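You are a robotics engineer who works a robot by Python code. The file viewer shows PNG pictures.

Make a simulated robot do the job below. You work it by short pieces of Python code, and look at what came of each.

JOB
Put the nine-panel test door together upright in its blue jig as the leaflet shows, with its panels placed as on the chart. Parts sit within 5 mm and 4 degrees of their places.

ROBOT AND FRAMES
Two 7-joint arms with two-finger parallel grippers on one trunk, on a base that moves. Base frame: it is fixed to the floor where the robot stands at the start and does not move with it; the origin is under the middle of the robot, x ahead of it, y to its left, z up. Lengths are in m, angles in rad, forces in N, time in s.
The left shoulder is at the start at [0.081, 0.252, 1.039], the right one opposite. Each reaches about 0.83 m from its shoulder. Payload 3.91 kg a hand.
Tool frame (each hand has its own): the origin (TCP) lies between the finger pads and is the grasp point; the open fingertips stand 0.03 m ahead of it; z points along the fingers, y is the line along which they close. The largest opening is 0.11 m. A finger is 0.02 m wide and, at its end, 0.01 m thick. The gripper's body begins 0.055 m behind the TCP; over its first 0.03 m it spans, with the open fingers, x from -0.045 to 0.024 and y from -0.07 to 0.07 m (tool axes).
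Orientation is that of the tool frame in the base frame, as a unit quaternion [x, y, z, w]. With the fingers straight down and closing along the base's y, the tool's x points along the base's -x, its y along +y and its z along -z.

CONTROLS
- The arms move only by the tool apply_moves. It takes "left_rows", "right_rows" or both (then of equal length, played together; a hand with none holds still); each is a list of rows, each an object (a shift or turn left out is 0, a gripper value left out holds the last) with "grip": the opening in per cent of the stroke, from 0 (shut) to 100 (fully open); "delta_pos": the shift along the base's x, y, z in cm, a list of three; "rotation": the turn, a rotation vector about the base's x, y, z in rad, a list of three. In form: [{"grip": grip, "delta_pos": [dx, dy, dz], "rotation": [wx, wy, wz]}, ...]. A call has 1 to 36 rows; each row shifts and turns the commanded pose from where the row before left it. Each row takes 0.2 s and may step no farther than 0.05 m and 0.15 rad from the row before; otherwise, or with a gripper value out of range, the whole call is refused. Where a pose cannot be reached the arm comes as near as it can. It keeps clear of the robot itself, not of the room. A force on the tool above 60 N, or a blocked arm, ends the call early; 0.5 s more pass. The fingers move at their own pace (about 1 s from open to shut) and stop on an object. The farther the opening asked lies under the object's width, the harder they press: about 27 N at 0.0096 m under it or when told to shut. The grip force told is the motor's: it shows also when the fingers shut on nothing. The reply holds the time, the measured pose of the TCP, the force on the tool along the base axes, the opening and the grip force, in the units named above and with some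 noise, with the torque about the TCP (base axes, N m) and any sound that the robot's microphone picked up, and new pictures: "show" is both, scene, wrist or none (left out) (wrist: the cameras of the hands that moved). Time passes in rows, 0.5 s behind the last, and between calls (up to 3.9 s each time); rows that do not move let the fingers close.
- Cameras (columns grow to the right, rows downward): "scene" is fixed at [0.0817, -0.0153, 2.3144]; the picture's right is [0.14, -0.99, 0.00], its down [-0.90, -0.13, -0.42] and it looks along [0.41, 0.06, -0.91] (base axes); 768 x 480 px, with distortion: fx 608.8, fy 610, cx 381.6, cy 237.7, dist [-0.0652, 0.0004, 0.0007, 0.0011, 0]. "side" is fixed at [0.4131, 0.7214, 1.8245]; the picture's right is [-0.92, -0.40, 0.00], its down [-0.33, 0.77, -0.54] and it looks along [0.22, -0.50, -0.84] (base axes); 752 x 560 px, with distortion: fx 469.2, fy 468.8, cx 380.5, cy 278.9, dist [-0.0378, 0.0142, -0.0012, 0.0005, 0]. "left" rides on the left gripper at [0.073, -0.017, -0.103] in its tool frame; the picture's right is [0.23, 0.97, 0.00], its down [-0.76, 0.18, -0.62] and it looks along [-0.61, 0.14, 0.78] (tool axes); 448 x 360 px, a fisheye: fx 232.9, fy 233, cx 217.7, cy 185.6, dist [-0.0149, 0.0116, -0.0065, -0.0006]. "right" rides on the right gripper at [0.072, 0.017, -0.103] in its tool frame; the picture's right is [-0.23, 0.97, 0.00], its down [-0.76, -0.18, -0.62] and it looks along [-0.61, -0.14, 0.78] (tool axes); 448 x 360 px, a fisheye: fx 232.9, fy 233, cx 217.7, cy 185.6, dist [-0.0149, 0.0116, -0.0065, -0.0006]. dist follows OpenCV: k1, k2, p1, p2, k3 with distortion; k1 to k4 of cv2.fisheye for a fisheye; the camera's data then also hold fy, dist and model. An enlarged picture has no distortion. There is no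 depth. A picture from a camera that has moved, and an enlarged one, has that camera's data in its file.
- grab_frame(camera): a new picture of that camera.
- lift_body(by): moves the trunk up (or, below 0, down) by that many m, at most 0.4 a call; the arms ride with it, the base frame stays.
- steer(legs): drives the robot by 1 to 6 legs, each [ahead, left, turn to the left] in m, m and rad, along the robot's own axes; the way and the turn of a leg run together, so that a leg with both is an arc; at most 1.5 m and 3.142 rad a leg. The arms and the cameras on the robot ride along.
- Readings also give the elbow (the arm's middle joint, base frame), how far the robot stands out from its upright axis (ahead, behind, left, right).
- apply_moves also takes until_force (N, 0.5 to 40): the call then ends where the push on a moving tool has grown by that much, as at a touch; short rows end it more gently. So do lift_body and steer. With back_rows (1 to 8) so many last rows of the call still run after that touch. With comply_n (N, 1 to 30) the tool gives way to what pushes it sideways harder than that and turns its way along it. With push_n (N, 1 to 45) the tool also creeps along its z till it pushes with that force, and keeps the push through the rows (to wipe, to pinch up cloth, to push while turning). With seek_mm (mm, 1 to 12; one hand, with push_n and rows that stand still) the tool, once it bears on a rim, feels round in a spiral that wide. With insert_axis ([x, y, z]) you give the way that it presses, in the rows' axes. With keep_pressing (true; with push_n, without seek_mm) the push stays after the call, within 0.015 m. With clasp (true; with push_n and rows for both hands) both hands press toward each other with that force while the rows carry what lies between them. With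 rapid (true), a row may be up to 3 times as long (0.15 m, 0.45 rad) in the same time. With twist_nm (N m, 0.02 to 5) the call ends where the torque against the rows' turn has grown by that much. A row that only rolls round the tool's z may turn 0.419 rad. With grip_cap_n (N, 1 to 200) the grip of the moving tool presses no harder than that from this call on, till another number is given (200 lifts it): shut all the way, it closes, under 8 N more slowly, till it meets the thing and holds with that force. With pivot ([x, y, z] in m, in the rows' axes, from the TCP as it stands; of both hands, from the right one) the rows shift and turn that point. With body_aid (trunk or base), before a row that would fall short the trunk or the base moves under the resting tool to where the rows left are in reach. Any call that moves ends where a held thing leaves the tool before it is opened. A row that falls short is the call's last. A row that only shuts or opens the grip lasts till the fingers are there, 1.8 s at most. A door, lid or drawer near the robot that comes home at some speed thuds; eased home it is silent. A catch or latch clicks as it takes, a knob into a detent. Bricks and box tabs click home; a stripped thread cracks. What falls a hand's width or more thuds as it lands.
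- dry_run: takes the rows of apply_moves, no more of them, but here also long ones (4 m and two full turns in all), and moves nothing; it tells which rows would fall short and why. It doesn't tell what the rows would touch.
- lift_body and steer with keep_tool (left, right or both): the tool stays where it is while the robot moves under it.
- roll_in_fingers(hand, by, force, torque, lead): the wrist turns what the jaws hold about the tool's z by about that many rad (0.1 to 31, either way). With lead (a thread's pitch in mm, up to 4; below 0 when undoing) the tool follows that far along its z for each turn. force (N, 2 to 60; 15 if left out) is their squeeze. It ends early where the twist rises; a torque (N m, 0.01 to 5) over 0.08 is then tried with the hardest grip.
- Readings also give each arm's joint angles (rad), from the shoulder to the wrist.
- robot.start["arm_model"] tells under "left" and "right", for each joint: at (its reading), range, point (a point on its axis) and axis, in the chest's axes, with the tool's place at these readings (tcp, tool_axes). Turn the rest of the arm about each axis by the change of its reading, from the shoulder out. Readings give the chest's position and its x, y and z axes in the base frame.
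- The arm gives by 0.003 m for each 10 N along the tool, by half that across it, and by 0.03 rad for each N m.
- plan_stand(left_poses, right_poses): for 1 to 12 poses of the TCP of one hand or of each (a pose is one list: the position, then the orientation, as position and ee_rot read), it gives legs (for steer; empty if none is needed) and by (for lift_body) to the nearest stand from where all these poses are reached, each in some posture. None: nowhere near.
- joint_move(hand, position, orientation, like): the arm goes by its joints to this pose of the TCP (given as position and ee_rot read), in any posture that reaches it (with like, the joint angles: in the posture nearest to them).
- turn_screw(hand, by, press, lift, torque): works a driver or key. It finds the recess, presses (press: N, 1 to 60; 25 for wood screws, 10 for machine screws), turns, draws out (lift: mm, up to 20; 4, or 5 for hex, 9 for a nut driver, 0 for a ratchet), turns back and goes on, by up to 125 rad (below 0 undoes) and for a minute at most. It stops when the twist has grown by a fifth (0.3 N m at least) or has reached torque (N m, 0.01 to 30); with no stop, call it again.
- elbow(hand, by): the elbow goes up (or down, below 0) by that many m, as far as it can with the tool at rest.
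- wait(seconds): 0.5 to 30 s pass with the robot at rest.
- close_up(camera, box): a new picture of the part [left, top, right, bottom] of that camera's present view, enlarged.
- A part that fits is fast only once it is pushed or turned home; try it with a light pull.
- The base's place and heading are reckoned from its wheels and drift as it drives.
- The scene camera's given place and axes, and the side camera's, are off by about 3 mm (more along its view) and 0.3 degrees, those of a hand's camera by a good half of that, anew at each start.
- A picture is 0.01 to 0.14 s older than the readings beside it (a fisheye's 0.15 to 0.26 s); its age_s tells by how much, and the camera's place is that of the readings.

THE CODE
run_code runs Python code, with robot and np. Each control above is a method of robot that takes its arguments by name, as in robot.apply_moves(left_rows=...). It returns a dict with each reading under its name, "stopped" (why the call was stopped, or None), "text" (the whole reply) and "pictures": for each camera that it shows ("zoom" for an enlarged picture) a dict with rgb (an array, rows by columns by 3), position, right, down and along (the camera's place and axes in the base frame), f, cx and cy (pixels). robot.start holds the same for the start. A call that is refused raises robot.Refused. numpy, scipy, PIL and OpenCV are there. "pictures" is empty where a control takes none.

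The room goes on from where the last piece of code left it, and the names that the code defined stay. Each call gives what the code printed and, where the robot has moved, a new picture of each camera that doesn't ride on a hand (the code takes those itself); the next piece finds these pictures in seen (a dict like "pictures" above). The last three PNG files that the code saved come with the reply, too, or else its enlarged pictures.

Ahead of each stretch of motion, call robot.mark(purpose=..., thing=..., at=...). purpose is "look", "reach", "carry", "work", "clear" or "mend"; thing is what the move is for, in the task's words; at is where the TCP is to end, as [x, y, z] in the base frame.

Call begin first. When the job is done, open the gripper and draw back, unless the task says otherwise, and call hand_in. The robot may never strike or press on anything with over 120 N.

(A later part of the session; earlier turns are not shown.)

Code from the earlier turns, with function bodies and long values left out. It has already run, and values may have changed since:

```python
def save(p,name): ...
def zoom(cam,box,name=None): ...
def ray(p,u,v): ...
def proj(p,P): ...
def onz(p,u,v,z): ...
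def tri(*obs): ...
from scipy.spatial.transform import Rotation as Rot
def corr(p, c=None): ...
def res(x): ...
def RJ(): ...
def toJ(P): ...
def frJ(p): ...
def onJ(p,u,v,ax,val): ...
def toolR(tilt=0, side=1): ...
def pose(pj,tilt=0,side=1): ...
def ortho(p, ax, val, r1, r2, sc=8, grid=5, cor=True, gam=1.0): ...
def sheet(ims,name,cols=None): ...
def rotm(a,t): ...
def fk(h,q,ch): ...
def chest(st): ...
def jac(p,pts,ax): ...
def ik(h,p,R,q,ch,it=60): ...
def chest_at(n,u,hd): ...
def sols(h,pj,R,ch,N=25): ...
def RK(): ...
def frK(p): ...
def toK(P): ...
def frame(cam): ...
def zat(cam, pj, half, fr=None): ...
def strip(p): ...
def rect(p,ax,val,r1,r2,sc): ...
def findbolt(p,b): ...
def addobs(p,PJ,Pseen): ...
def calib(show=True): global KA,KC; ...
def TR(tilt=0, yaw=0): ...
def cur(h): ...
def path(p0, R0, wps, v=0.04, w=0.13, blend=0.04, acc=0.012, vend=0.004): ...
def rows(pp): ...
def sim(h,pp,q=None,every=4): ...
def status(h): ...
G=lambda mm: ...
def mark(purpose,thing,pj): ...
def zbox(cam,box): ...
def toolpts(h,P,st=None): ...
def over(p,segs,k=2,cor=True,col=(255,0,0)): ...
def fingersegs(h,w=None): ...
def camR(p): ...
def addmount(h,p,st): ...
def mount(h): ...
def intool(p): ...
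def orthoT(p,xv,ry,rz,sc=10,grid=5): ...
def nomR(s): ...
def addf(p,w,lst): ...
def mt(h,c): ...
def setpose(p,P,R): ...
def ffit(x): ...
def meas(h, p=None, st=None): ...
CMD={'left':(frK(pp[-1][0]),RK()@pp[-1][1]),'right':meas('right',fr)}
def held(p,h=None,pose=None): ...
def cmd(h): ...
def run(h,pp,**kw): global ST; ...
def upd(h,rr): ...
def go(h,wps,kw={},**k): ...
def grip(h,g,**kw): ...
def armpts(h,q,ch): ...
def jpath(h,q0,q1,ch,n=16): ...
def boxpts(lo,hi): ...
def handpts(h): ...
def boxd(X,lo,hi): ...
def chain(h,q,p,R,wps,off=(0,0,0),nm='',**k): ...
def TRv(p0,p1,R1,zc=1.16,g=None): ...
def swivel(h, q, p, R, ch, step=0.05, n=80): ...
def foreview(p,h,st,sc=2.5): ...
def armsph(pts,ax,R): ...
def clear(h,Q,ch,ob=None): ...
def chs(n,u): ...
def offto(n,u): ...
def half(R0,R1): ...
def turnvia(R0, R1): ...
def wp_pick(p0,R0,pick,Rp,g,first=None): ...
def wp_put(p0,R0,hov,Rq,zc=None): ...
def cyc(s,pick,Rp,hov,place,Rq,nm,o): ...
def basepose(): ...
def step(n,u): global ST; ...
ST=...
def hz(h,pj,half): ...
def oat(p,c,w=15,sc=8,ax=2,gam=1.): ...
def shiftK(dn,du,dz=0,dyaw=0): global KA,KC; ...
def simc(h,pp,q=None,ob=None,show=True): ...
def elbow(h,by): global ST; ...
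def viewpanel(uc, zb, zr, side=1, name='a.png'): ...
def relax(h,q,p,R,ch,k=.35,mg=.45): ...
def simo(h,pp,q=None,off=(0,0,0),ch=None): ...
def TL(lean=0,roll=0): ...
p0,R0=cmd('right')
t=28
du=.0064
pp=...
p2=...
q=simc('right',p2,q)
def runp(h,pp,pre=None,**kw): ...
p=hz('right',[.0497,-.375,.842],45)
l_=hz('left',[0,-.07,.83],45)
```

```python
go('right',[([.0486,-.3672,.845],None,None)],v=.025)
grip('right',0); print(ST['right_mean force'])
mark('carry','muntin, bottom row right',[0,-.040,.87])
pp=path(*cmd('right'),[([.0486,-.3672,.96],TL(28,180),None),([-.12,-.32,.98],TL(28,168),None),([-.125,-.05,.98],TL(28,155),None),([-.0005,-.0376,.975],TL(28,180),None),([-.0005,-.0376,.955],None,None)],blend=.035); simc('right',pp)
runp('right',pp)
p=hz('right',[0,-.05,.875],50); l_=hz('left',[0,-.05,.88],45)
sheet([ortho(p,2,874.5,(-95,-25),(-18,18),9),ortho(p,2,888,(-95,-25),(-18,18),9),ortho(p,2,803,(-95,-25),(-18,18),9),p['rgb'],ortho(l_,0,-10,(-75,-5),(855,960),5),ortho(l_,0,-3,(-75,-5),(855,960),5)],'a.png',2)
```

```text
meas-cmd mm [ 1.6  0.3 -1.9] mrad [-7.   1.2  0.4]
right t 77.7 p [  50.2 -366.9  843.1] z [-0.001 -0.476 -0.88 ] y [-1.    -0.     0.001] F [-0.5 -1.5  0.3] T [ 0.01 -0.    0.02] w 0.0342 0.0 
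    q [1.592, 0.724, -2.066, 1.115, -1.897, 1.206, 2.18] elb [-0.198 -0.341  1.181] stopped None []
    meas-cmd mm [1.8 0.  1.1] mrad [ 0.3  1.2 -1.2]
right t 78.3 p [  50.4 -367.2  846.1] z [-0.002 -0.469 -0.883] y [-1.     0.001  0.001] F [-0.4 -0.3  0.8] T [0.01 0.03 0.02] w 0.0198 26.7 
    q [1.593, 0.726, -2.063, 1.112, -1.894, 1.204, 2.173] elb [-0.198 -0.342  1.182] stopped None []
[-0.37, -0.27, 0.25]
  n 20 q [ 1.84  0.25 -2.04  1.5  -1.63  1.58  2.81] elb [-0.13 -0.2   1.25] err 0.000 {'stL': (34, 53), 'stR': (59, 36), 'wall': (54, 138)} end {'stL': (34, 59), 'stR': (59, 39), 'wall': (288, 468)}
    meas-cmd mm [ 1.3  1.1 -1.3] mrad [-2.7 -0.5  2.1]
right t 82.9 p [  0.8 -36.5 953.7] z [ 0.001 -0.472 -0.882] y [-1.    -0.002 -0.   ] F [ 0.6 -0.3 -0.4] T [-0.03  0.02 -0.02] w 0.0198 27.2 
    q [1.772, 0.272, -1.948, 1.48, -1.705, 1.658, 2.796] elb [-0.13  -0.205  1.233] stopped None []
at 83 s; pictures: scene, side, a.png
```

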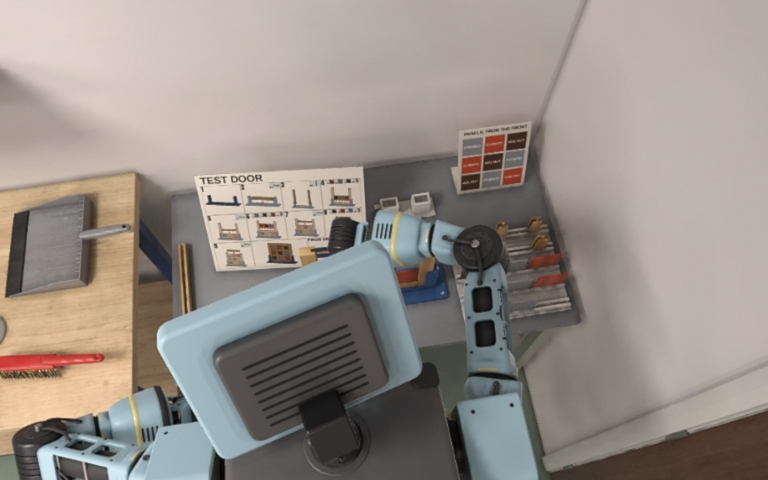

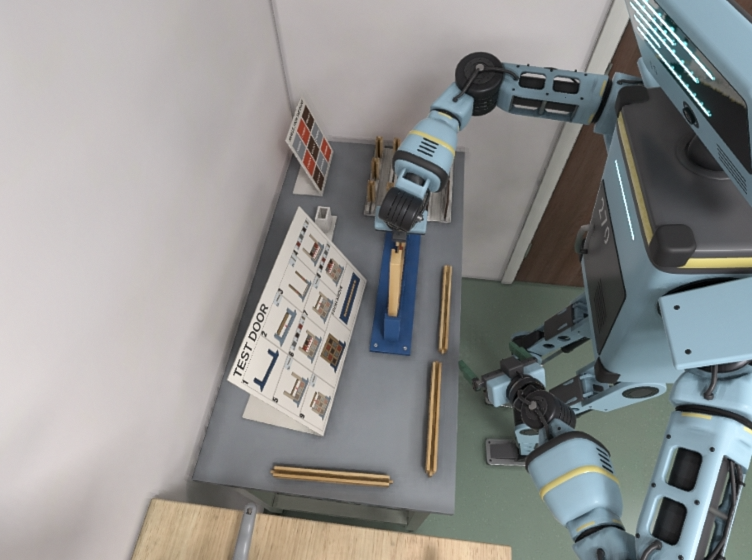

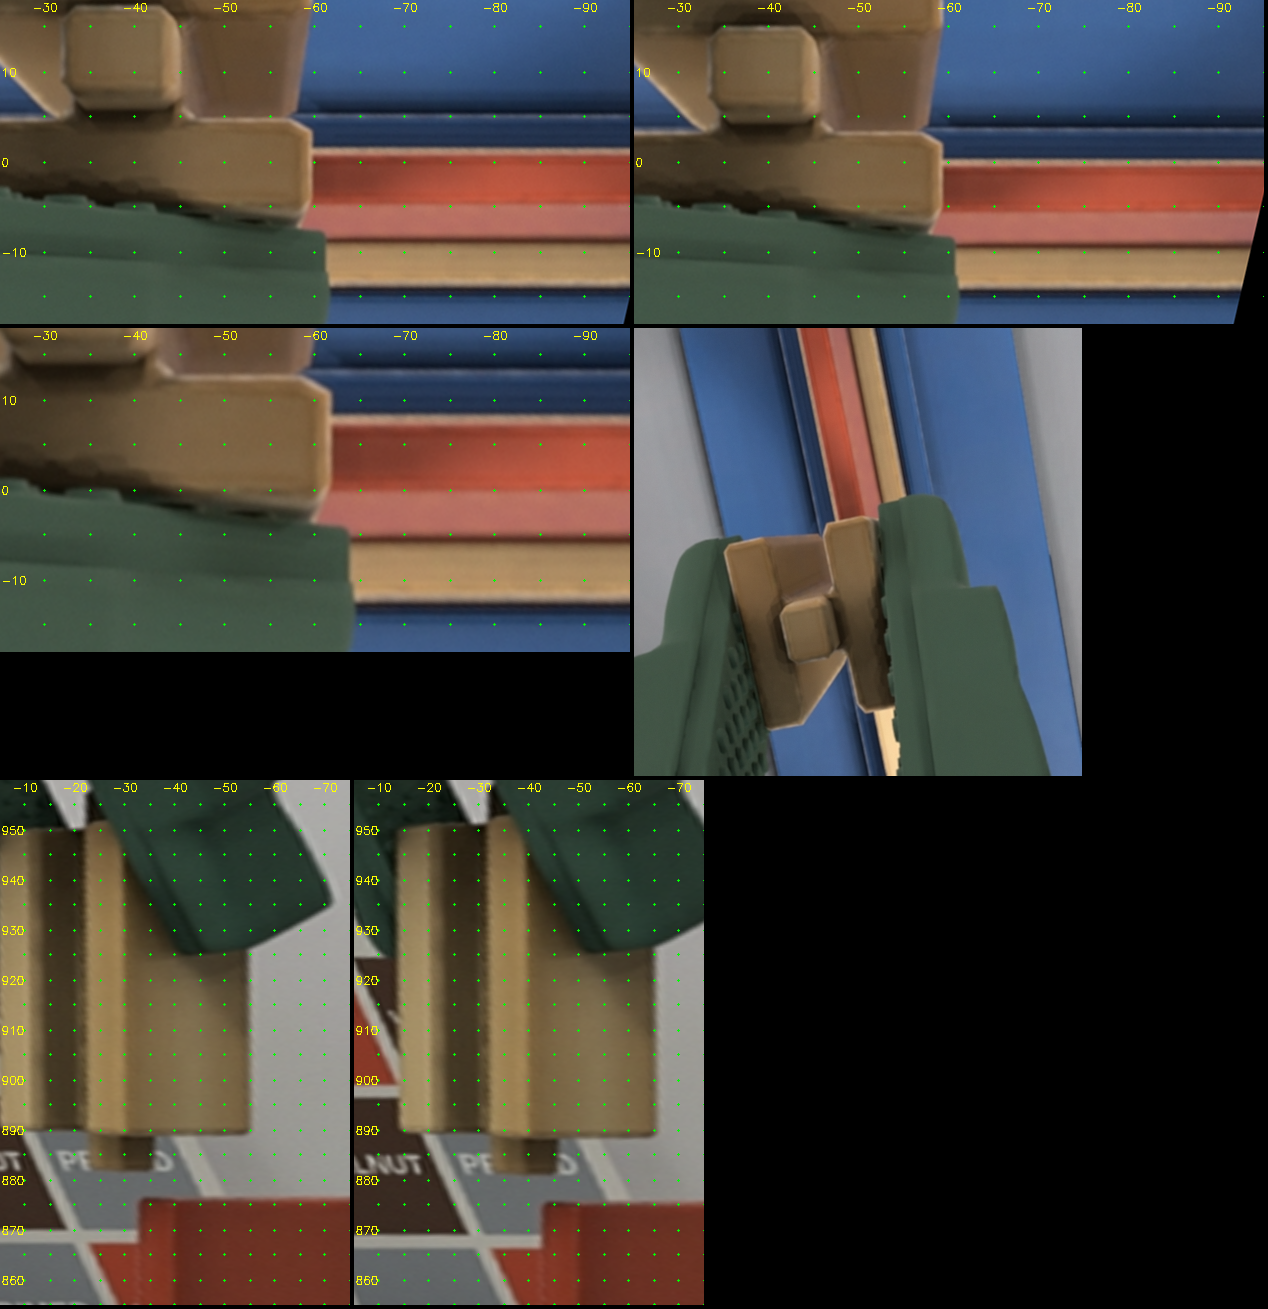

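```python
STILL=[{'delta_pos':[0,0,0]}]*2
def gos(h,wps,kw={},**k):
    rr=rows(path(*cmd(h),wps,**k))+STILL; assert len(rr)<=36; return run(h,rr,**kw)
gos('right',[([-.0022,-.0372,.945],None,None)],v=.006)
p=hz('right',[0,-.05,.875],50); l_=hz('left',[0,-.05,.88],45)
sheet([ortho(p,2,874.5,(-95,-25),(-18,18),9),ortho(p,2,878.5,(-95,-25),(-18,18),9),ortho(p,2,803,(-95,-25),(-18,18),9),ortho(p,2,942,(-65,-20),(-18,18),9),ortho(l_,0,-10,(-75,-5),(855,960),5),ortho(l_,0,-3,(-75,-5),(855,960),5)],'a.png',2)
```

```text
meas-cmd mm [ 1.1  1.1 -0.7] mrad [-2.7 -0.5  2.1]
right t 83.8 p [ -1.1 -36.1 944.3] z [ 0.001 -0.472 -0.882] y [-1.    -0.002 -0.   ] F [ 0.4 -0.2 -0.1] T [-0.02  0.03  0.01] w 0.0198 27.1 
    q [1.754, 0.267, -1.955, 1.475, -1.717, 1.648, 2.803] elb [-0.131 -0.199  1.226] stopped None []
at 84 s; pictures: scene, side, a.png
```

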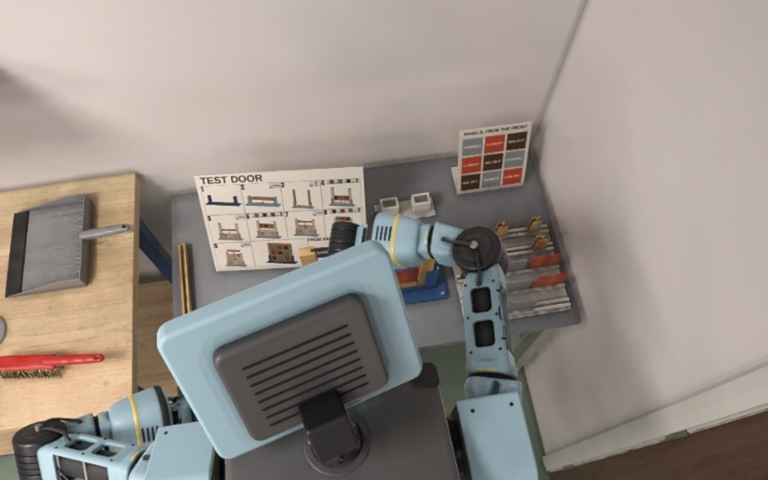

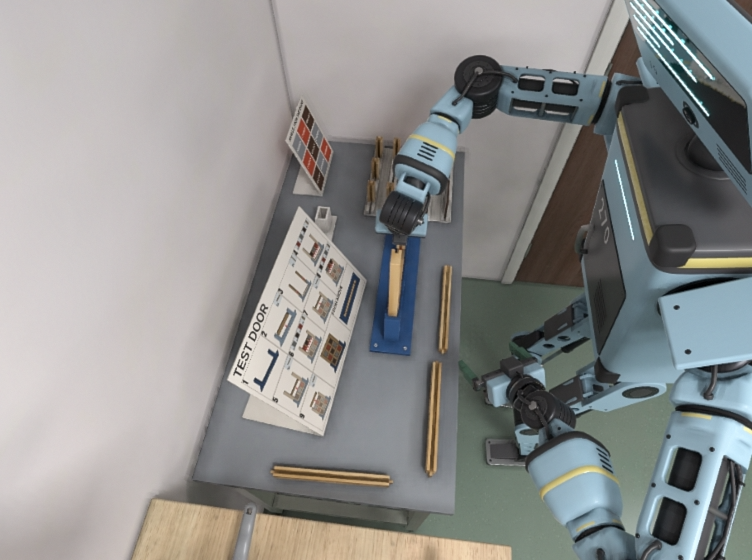

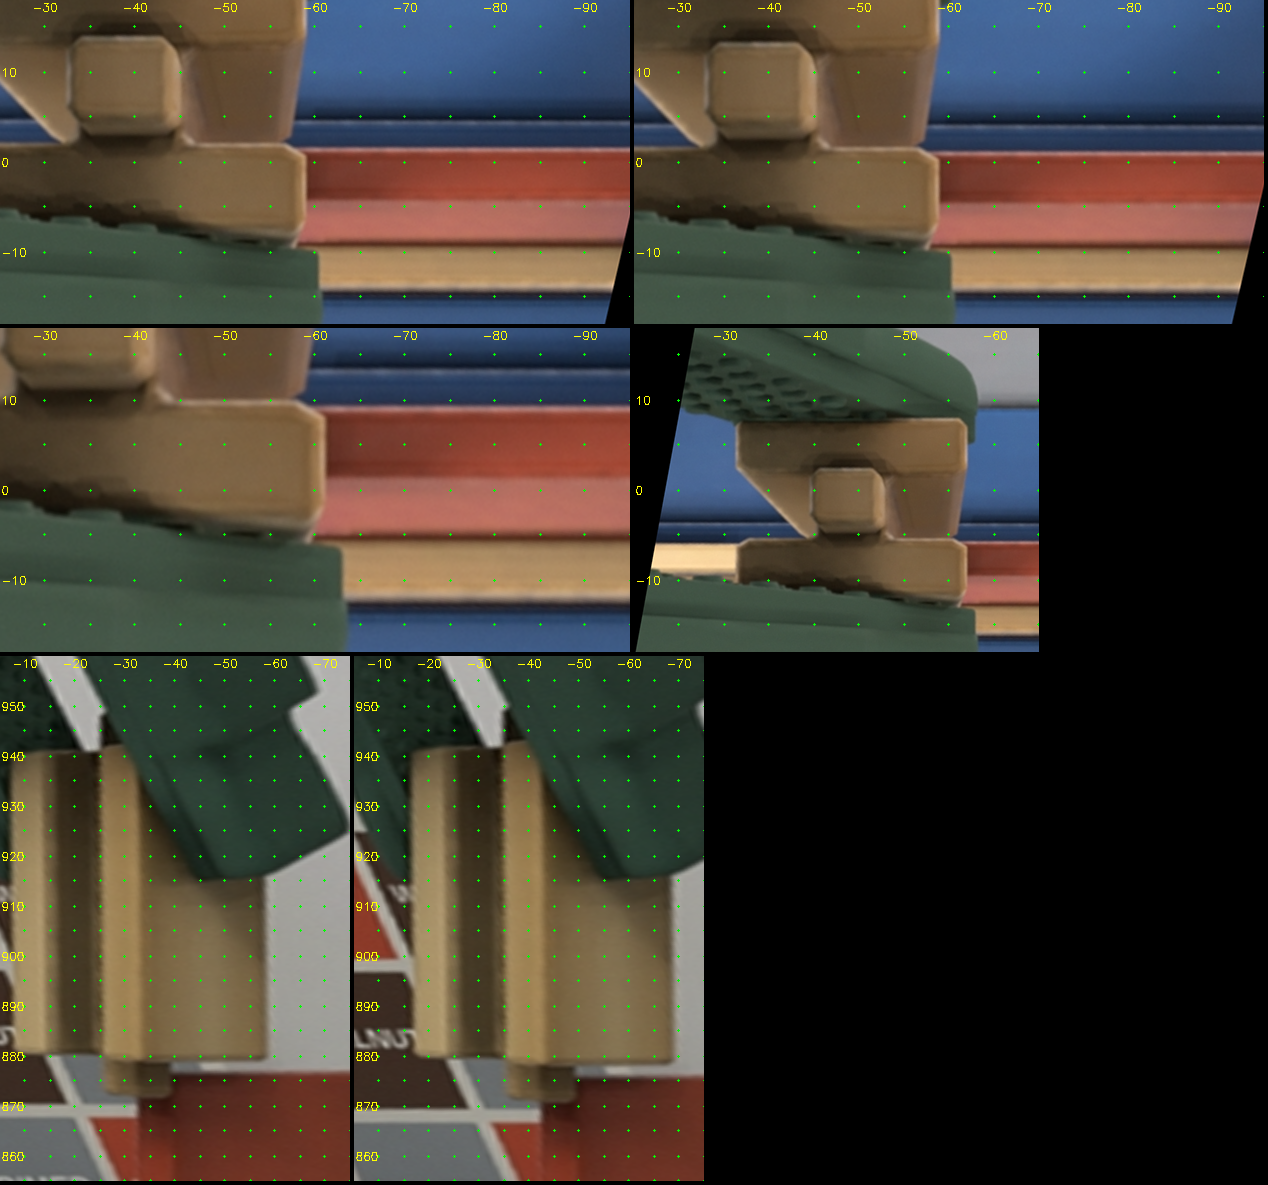

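```python
go('right',[([-.002,-.0370,.942],None,None),([-.002,-.0370,.90],None,None),([-.0023,-.0372,.880],None,None),([-.0023,-.0380,.872],None,None),([-.0023,-.0380,.8695],None,None)],kw=dict(until_force=5),v=.005,blend=.003,vend=.002)
l_=hz('left',[0,-.06,.83],45); p=hz('right',[0,-.05,.867],60)
sheet([ortho(l_,0,-10,(-135,-15),(785,905),5),ortho(p,2,867,(-75,-20),(-18,18),9)],'a.png')
```

```text
!! resync right stopped in row 16 (right hand): the force on the tool changed by as much as was asked; the commanded pose now lies on the row's line, as far along as the tool got planned [-0.0023 -0.038   0.8695]
time_s: 87.9
left_position: [0.3479, 0.2796, 0.9125]
left_ee_rot: [0.344, 0.818, -0.179, 0.426]
left_wrist_force: [-0.5, 0.7, 0.3]
left_wrist_torque: [0.01, 0.04, -0.02]
left_gripper_width: 0.1096
left_grip_force: 0.1
left_joint angles: [1.089, 1.241, -1.843, 2.423, -0.072, -0.351, 0.895]
left_elbow: [0.0899, 0.6299, 1.1541]
right_position: [0.6427, 0.0612, 0.8735]
right_ee_rot: [0.781, -0.575, 0.196, 0.144]
right_wrist_force: [-0.7, -0.4, 0.3]
right_wrist_torque: [0.0, -0.04, -0.01]
right_gripper_width: 0.0198
right_grip_force: 27.1
right_joint angles: [1.621, 0.218, -2.004, 1.351, -1.803, 1.548, 2.794]
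right_elbow: [0.5637, -0.1223, 1.1848]
right joints allow a turn about the tool's z of: [0.175, -5.76]
trunk travel left (down, up): [-0.498, 0.017]
robot x, y, heading: [0.1456, 0.0601, 0.305]
stands out: [0.531, 0.28, 0.624, 0.374]
chest position: [0.1443, 0.0614, 1.2484]
chest axes: [[0.9365, 0.2911, -0.1953], [-0.2968, 0.9549, 0.0], [0.1865, 0.058, 0.9807]]
stopped in row 16 (right hand): the force on the tool changed by as much as was asked; the commanded pose now lies on the row's line, as far along as the tool got
    meas-cmd mm [ 1.   0.5 -0.3] mrad [-2.7 -0.5  2.1]
right t 87.9 p [ -1.7 -36.3 871.1] z [ 0.001 -0.472 -0.882] y [-1.    -0.002 -0.   ] F [-0.8 -0.2  0.3] T [-0.01 -0.04 -0.01] w 0.0198 27.1 
    q [1.621, 0.218, -2.004, 1.351, -1.803, 1.548, 2.794] elb [-0.131 -0.188  1.182] stopped stopped in row 16 (right hand): the force on the tool changed by as much as was asked; the commanded pose now lies on the row's line, as far along as the tool got []
at 88 s; pictures: scene, side, a.png
```

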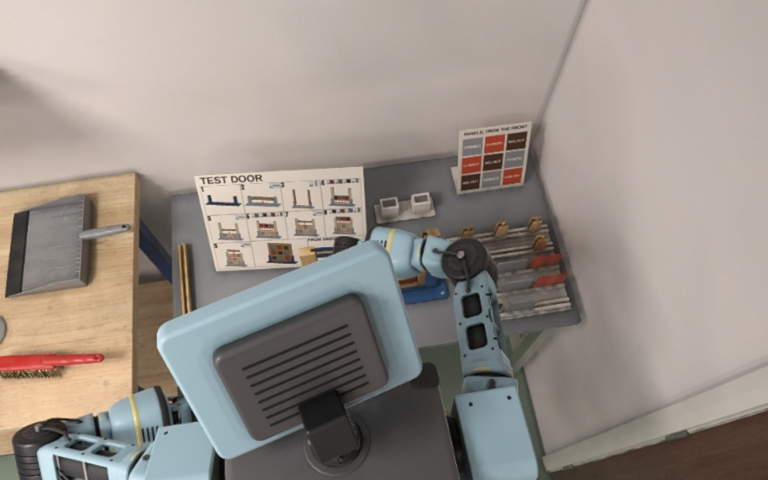

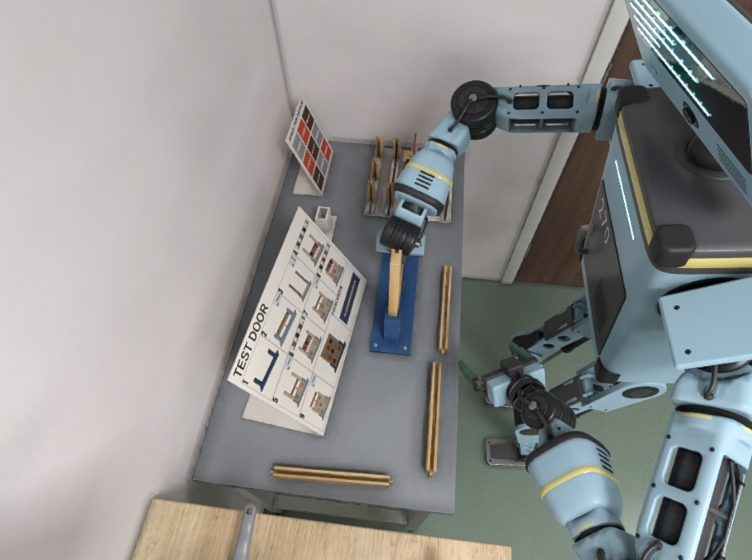

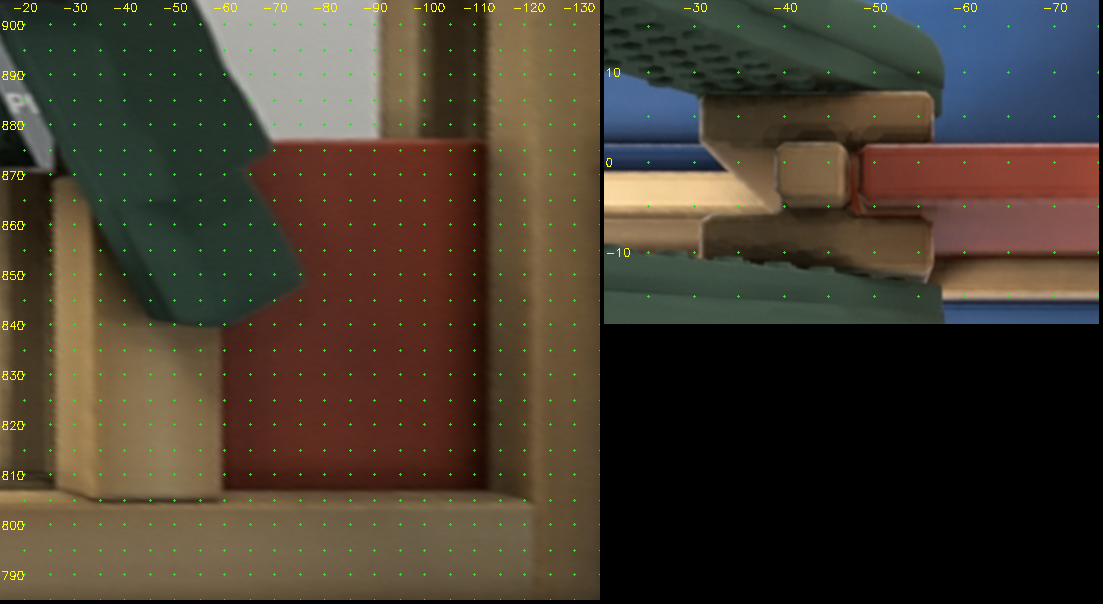

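```python
CMD['right']=(frK([-.0023,-.0379,.872]),CMD['right'][1])
LC=cmd('left')
shiftK(-1.8,1.2,1.0); CMD['left']=(frK(LC[0]),RK()@LC[1])
import re
def upd(h,rr):
    P,R=CMD[h]; m=meas(h); st=ST['stopped']; k=len(rr)
    if st:
        g=re.search(r'row (\d+)',st); k=int(g.group(1)) if g else 0; print('!! stopped:',st[:110],'of',len(rr))
    for i,r in enumerate(rr[:k]):
        d=np.array(r.get('delta_pos',[0,0,0]))/100; t=1
        if st and i==k-1 and d@d>0: t=((meas(h,frame(h))[0]-P)@d)/(d@d); print('   row fraction',round(t,2),'row mm',(d@RK()*1000).round(1))
        P=P+d*t; R=Rot.from_rotvec(np.array(r.get('rotation',[0,0,0]))*min(1,max(0,t))).as_matrix()@R
    if np.linalg.norm(m[0]-P)>0.006: print('!! far off, planned',toK(P)); print(ST['text']); P,R=meas(h,frame(h))
    CMD[h]=(P,R)
    extra=[l for l in ST['text'].split('\n') if not re.match(r'(time_s|left_|right_|trunk|robot x|stands|chest|left joints|right joints|stopped in)',l)]
    print('    meas-cmd mm',((m[0]-P)@RK()*1000).round(1),'mrad',(Rot.from_matrix(m[1]@R.T).as_rotvec()@RK()*1000).round(1),'cmd',(toK(P)*1000).round(1),extra or '')
def status(h):
    p,R=cur(h); F=np.array(ST[h+'_wrist_force'])@RK(); T=np.array(ST[h+'_wrist_torque'])@RK()
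    print(h,'t',ST['time_s'],'F',F.round(1),'mean',ST.get(h+'_mean force'),'T',T.round(2),'w',ST[h+'_gripper_width'],ST[h+'_grip_force'],'q',ST[h+'_joint angles'],'elb',toK(ST[h+'_elbow']).round(3))
p0,R0=cmd('right')
pp=path(p0,R0,[([0,-.025,.925],R0,None),([-.13,-.04,.95],TL(18,158),G(24)),([-.115,-.30,.94],TL(-10,180),None),([-.115,-.30,.885],None,None)],blend=.04); q=simc('right',pp)
p2=path([-.115,-.30,.843],TL(-10,180),[([-.115,-.30,.955],TL(-10,180),None),([-.135,.04,.96],TL(-10,155),None),([0,.056,.95],TL(-10,180),None),([0,.058,.891],None,None)],blend=.035); q=simc('right',p2,q)
p3=path(p2[-1][0],TL(-10,180),[([0,.058,.876],None,None),([0,.071,.874],None,None)],v=.004); q=simc('right',p3,q)
```

```text
n 15 q [ 1.67  1.34 -1.99  1.88 -1.59  1.    2.08] elb [-0.36 -0.46  1.22] err 0.000 {'stL': (17, 50), 'stR': (24, 36), 'wall': (33, 129)} end {'stL': (413, 388), 'stR': (152, 111), 'wall': (36, 129)}
  n 18 q [ 1.57  0.36 -1.78  1.49 -1.66  1.12  2.71] elb [-0.14 -0.23  1.17] err 0.000 {'stL': (45, 26), 'stR': (6, 40), 'wall': (32, 129)} end {'stL': (45, 29), 'stR': (6, 58), 'wall': (260, 487)}
  n 7 q [ 1.52  0.32 -1.77  1.43 -1.7   1.11  2.71] elb [-0.14 -0.22  1.16] err 0.000 {'stL': (32, 16), 'stR': (0, 58), 'wall': (260, 487)} end {'stL': (32, 16), 'stR': (9, 71), 'wall': (274, 500)}
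at 88 s; pictures: none, as the robot has not moved
```

```python
for ln,og in((-5,.024),(-2,.026),(0,.028)):
    print(ln,og)
    pp=path(p0,R0,[([0,-.025,.925],R0,None),([-.12,-.04,.95],TL(20,158),G(24)),([-.115,-.28-og,.94],TL(ln,180),None),([-.115,-.28-og,.885],None,None)],blend=.04); q=simc('right',pp,show=False)
    for rl in(155,140):
        p2=path([-.115,-.28-og,.843],TL(ln,180),[([-.115,-.28-og,.955],TL(ln,180),None),([-.125,.03,.96],TL(ln,rl),None),([0,.076-og,.95],TL(ln,180),None),([0,.078-og,.893],None,None)],blend=.035); q2=simc('right',p2,q)
    p3=path(p2[-1][0],TL(ln,180),[([0,.091-og,.889],None,None),([0,.091-og,.874],None,None)],v=.004,blend=.002); q=simc('right',p3,q2)
```

```text
-5 0.024
  n 18 q [ 1.58  0.33 -1.78  1.47 -1.69  1.2   2.74] elb [-0.14 -0.22  1.17] err 0.000 {'stL': (37, 27), 'stR': (9, 35), 'wall': (33, 135)} end {'stL': (37, 27), 'stR': (9, 64), 'wall': (270, 493)}
  n 20 q [ 1.58  0.33 -1.79  1.47 -1.69  1.2   2.74] elb [-0.14 -0.22  1.18] err 0.000 {'stL': (37, 20), 'stR': (10, 34), 'wall': (33, 135)} end {'stL': (37, 27), 'stR': (10, 64), 'wall': (270, 493)}
  n 8 q [ 1.53  0.29 -1.77  1.41 -1.73  1.2   2.74] elb [-0.14 -0.21  1.16] err 0.000 {'stL': (24, 14), 'stR': (10, 64), 'wall': (270, 493)} end {'stL': (24, 14), 'stR': (21, 77), 'wall': (285, 506)}
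-2 0.026
  n 18 q [ 1.57  0.31 -1.78  1.46 -1.72  1.26  2.75] elb [-0.14 -0.22  1.17] err 0.000 {'stL': (30, 25), 'stR': (16, 35), 'wall': (34, 140)} end {'stL': (30, 25), 'stR': (16, 69), 'wall': (277, 498)}
  n 20 q [ 1.58  0.31 -1.79  1.46 -1.71  1.25  2.76] elb [-0.14 -0.22  1.17] err 0.000 {'stL': (30, 18), 'stR': (17, 34), 'wall': (34, 140)} end {'stL': (30, 25), 'stR': (17, 69), 'wall': (277, 498)}
  n 8 q [ 1.52  0.27 -1.76  1.4  -1.75  1.25  2.75] elb [-0.14 -0.2   1.16] err 0.000 {'stL': (17, 12), 'stR': (17, 69), 'wall': (277, 498)} end {'stL': (17, 12), 'stR': (23, 82), 'wall': (291, 511)}
0 0.028
  n 18 q [ 1.57  0.3  -1.77  1.45 -1.73  1.29  2.76] elb [-0.14 -0.21  1.17] err 0.000 {'stL': (25, 23), 'stR': (21, 35), 'wall': (35, 143)} end {'stL': (25, 25), 'stR': (21, 71), 'wall': (281, 500)}
  n 20 q [ 1.58  0.3  -1.79  1.45 -1.72  1.28  2.76] elb [-0.14 -0.21  1.17] err 0.000 {'stL': (25, 16), 'stR': (21, 34), 'wall': (35, 143)} end {'stL': (25, 25), 'stR': (21, 72), 'wall': (281, 501)}
  n 8 q [ 1.52  0.26 -1.75  1.39 -1.77  1.29  2.75] elb [-0.14 -0.2   1.15] err 0.000 {'stL': (12, 12), 'stR': (21, 72), 'wall': (281, 501)} end {'stL': (12, 12), 'stR': (23, 85), 'wall': (296, 514)}
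at 88 s; pictures: none, as the robot has not moved
```

```python
ln,og=-3,.027
mark('reach','walnut panel, bottom row',[-.115,-.28-og,.843])
pp=path(p0,R0,[([0,-.025,.925],R0,None),([-.12,-.04,.95],TL(20,158),G(24)),([-.115,-.28-og,.94],TL(ln,180),None),([-.115,-.28-og,.885],None,None)],blend=.04)
run('right',[{'grip':G(32)}]+rows(pp)+STILL[:1])
p=hz('right',[-.115,-.32,.843],60); l_=hz('left',[0,-.06,.83],45)
sheet([ortho(p,2,843,(-370,-260),(-135,-95),7),ortho(l_,0,-10,(-135,-15),(785,905),4)],'a.png')
```

```text
meas-cmd mm [ 1.1 -0.5 -1. ] mrad [-3.6  1.2  1.4] cmd [-115. -307.  885.] 
right t 91.9 F [-0.2  0.5  0.3] mean None T [ 0.03 -0.01 -0.01] w 0.0237 0.1 q [1.669, 1.314, -1.983, 1.913, -1.737, 1.075, 2.203] elb [-0.348 -0.456  1.22 ]
at 92 s; pictures: scene, side, a.png
```

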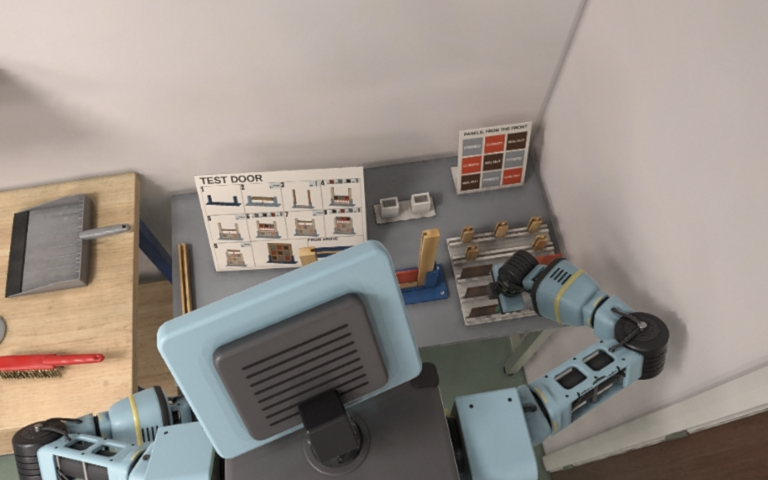

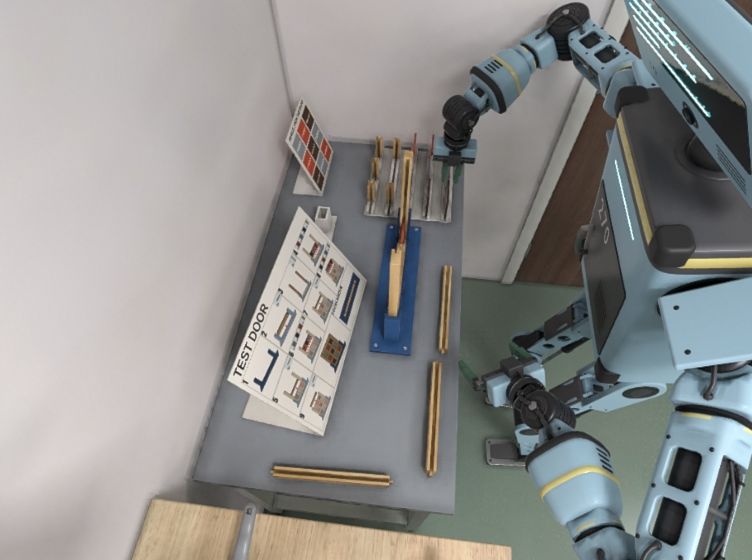

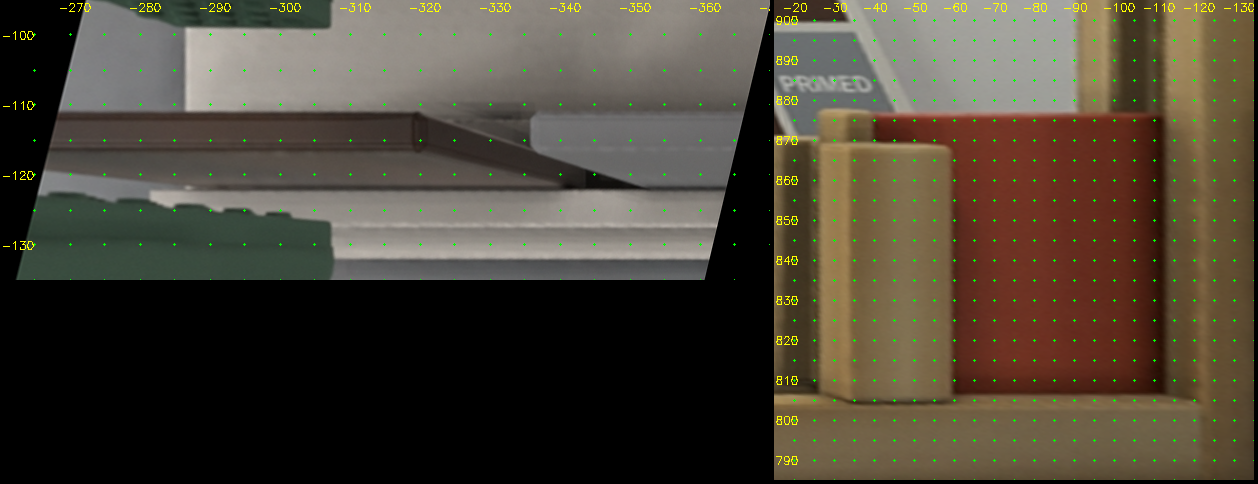

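```python
go('right',[([-.1141,-.307,.843],None,None)],v=.025)
grip('right',0)
mark('carry','walnut panel, bottom row left',[0,.064,.874])
pp=path(*cmd('right'),[([-.1141,-.307,.96],TL(ln,180),None),([-.125,.03,.965],TL(ln,152),None),([0,.049,.955],TL(ln,180),None),([0,.051,.895],None,None)],blend=.035); simc('right',pp)
run('right',rows(pp)+STILL)
print(clear('right',[ST['right_joint angles']],chest(ST)))
def viewpanel(uc,zb,zr,side=1,name='a.png'):
    ue=uc+40*side
    p=hz('right',[0,ue/1000,(zb+12)/1000],55); p2=hz('right',[0,(uc-40*side)/1000,(zb+25)/1000],50)
    r=(min(ue-45*side,ue+35*side),max(ue-45*side,ue+35*side)); us=-122*side
    ims=[ortho(p,2,zr,r,(-15,15),9),ortho(p,2,zb,r,(-15,15),9)]
    sheet([np.vstack(ims),ortho(p,1,ue,(-15,15),(zb-5,zb+55),9),ortho(p2,1,us,(-15,15),(zb-15,zb+45),9)],name)
    return p,p2
p,p2=viewpanel(78,815,803,-1); l_=hz('left',[0,.07,.83],55)
sheet([p['rgb'],p2['rgb'],ortho(l_,0,-3,(20,145),(785,905),4)],'b.png')
```

```text
meas-cmd mm [ 0.9  1.1 -1.4] mrad [-3.6  1.2  1.4] cmd [-114.1 -307.   843. ] 
right t 92.9 F [-0.3  0.2 -0.4] mean None T [-0.01  0.    0.01] w 0.0237 0.0 q [1.602, 1.241, -2.046, 1.822, -1.761, 0.955, 2.21] elb [-0.328 -0.451  1.208]
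    meas-cmd mm [ 0.9  1.1 -1.4] mrad [-3.6  1.2  1.4] cmd [-114.1 -307.   843. ] 
right t 93.4 F [-0.3 -0.5 -0.3] mean [0.09, 0.12, 0.31] T [-0.02  0.02  0.02] w 0.0055 27.0 q [1.602, 1.241, -2.044, 1.824, -1.763, 0.955, 2.211] elb [-0.328 -0.451  1.208]
  n 19 q [ 1.58  0.32 -1.79  1.45 -1.7   1.23  2.74] elb [-0.14 -0.22  1.18] err 0.000 {'stL': (34, 24), 'stR': (14, 34), 'wall': (33, 137)} end {'stL': (34, 28), 'stR': (14, 66), 'wall': (274, 495)}
    meas-cmd mm [ 1.7 -0.7 -0.7] mrad [ 1.6 -2.4 -1.5] cmd [  0.  51. 895.] 
right t 97.9 F [-0.1  0.3  0. ] mean [0.0, 0.06, -1.02] T [-0.04  0.02 -0.02] w 0.0054 27.7 q [1.616, 0.309, -1.838, 1.45, -1.663, 1.197, 2.747] elb [-0.136 -0.215  1.186]
{'stL': (35, 30), 'stR': (15, 64), 'wall': (274, 493)}
at 98 s; pictures: scene, side, a.png, b.png
```

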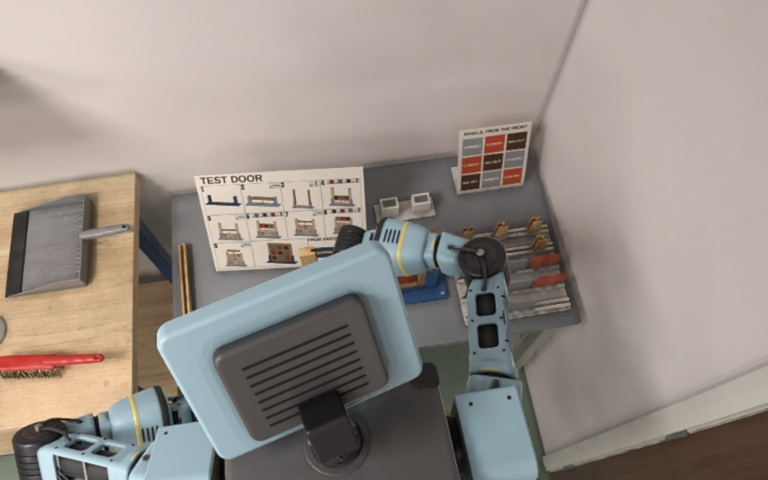

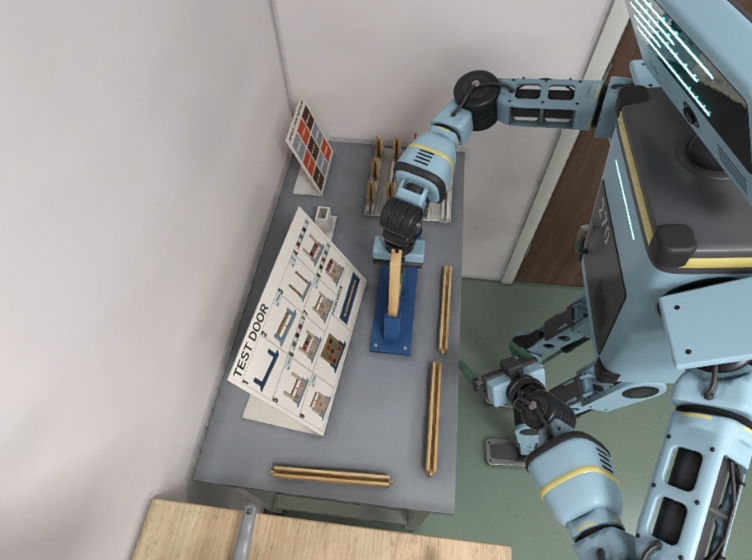

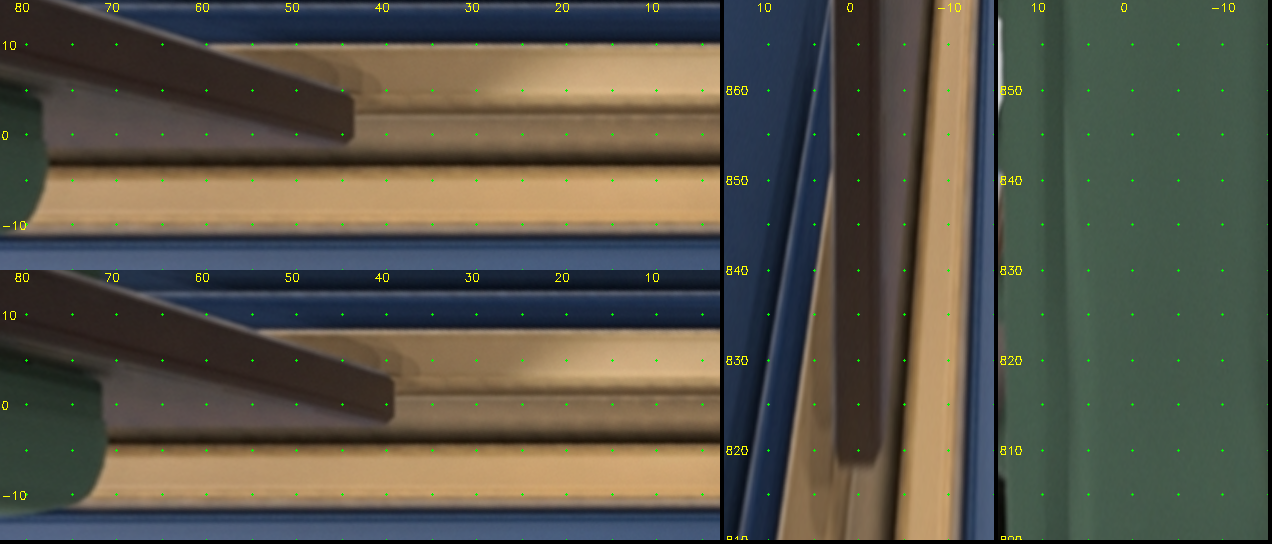

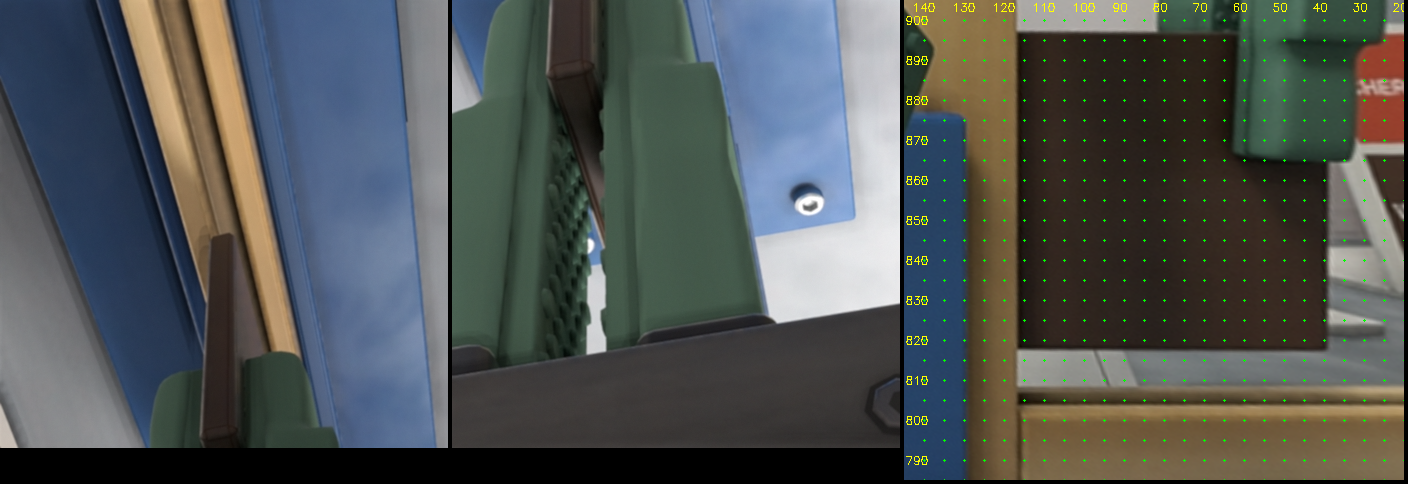

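```python
pp=path(*cmd('right'),[([-.0002,.0525,.889],None,None),([-.0002,.0535,.878],None,None),([-.0002,.0638,.876],None,None),([-.0002,.0638,.8732],None,None)],v=.004,blend=.003,vend=.002); simc('right',pp)
run('right',pp,until_force=5)
p,p2=viewpanel(91,795,803,-1); l_=hz('left',[0,.07,.83],55)
sheet([ortho(l_,0,-3,(20,145),(785,905),4)],'b.png')
```

```text
n 8 q [ 1.56  0.27 -1.82  1.4  -1.7   1.19  2.75] elb [-0.14 -0.2   1.17] err 0.000 {'stL': (21, 15), 'stR': (14, 66), 'wall': (274, 495)} end {'stL': (21, 15), 'stR': (25, 79), 'wall': (289, 508)}
    meas-cmd mm [ 1.  -0.3 -1.9] mrad [-2.4 -0.4 -1.4] cmd [ -0.2  63.8 873.2] 
right t 99.8 F [ 0.8 -0.   0. ] mean None T [-0.03 -0.03 -0.01] w 0.0054 27.1 q [1.574, 0.26, -1.847, 1.391, -1.684, 1.173, 2.745] elb [-0.134 -0.199  1.172]
at 100 s; pictures: scene, side, a.png, b.png
```

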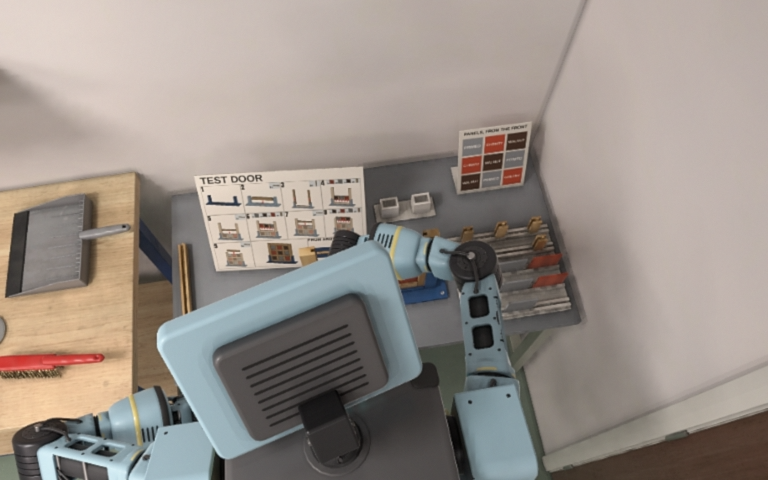

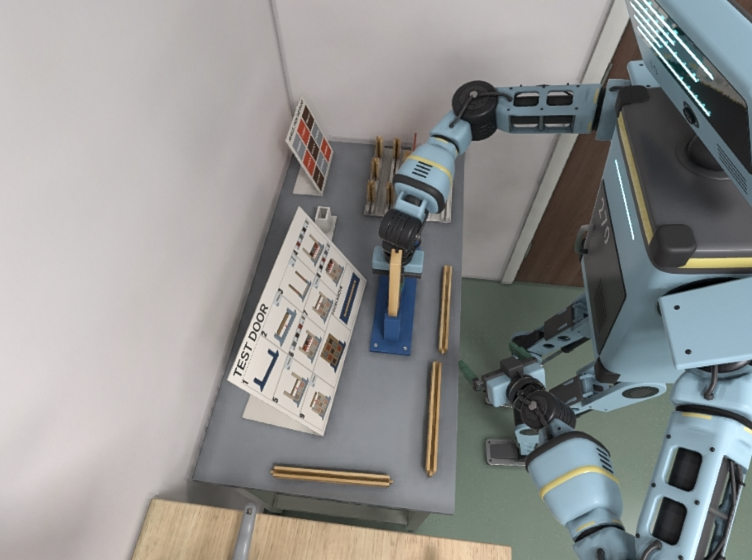

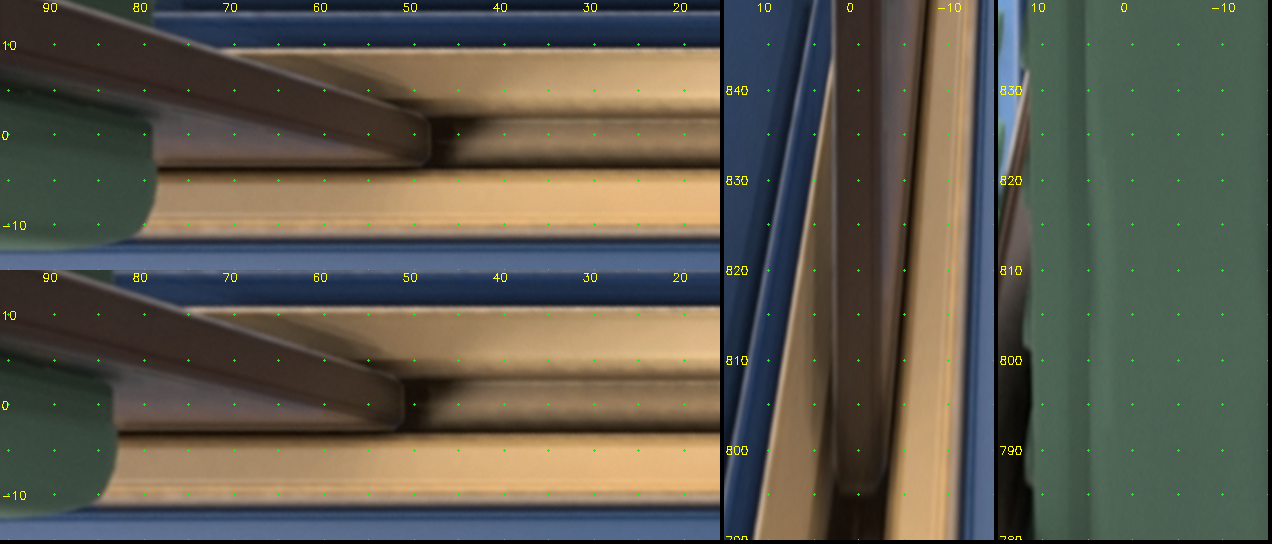

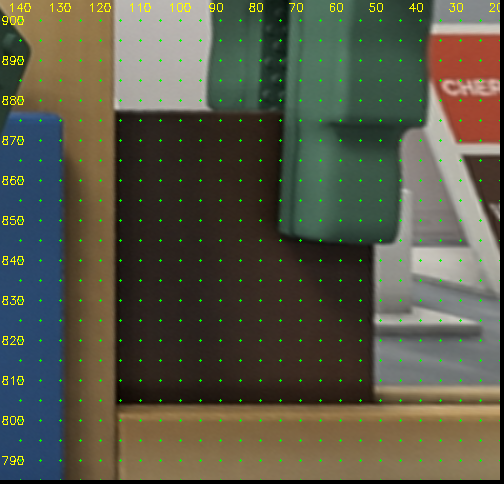

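```python
go('right',[([-.0002,.0638,.8705],None,None)],kw=dict(until_force=3),v=.001,vend=.001)
l_=hz('left',[0,.07,.83],55); l2=hz('left',[0,-.06,.83],45)
sheet([ortho(l_,0,-3,(20,145),(785,905),4),ortho(l2,0,-3,(-135,-15),(785,905),4)],'b.png')
```

```text
!! stopped: stopped in row 3 (right hand): the force on the tool changed by as much as was asked; the commanded pose now l of 3
   row fraction -0.98 row mm [ 0.  -0.  -0.9]
    meas-cmd mm [ 0.8 -0.4 -1. ] mrad [-2.4 -0.4 -1.4] cmd [ -0.2  63.8 872.3] 
right t 101.0 F [-0.  -1.   0.8] mean None T [-0.01 -0.01 -0.01] w 0.0054 27.2 q [1.576, 0.26, -1.847, 1.391, -1.684, 1.175, 2.745] elb [-0.136 -0.199  1.17 ]
at 101 s; pictures: scene, side, b.png
```

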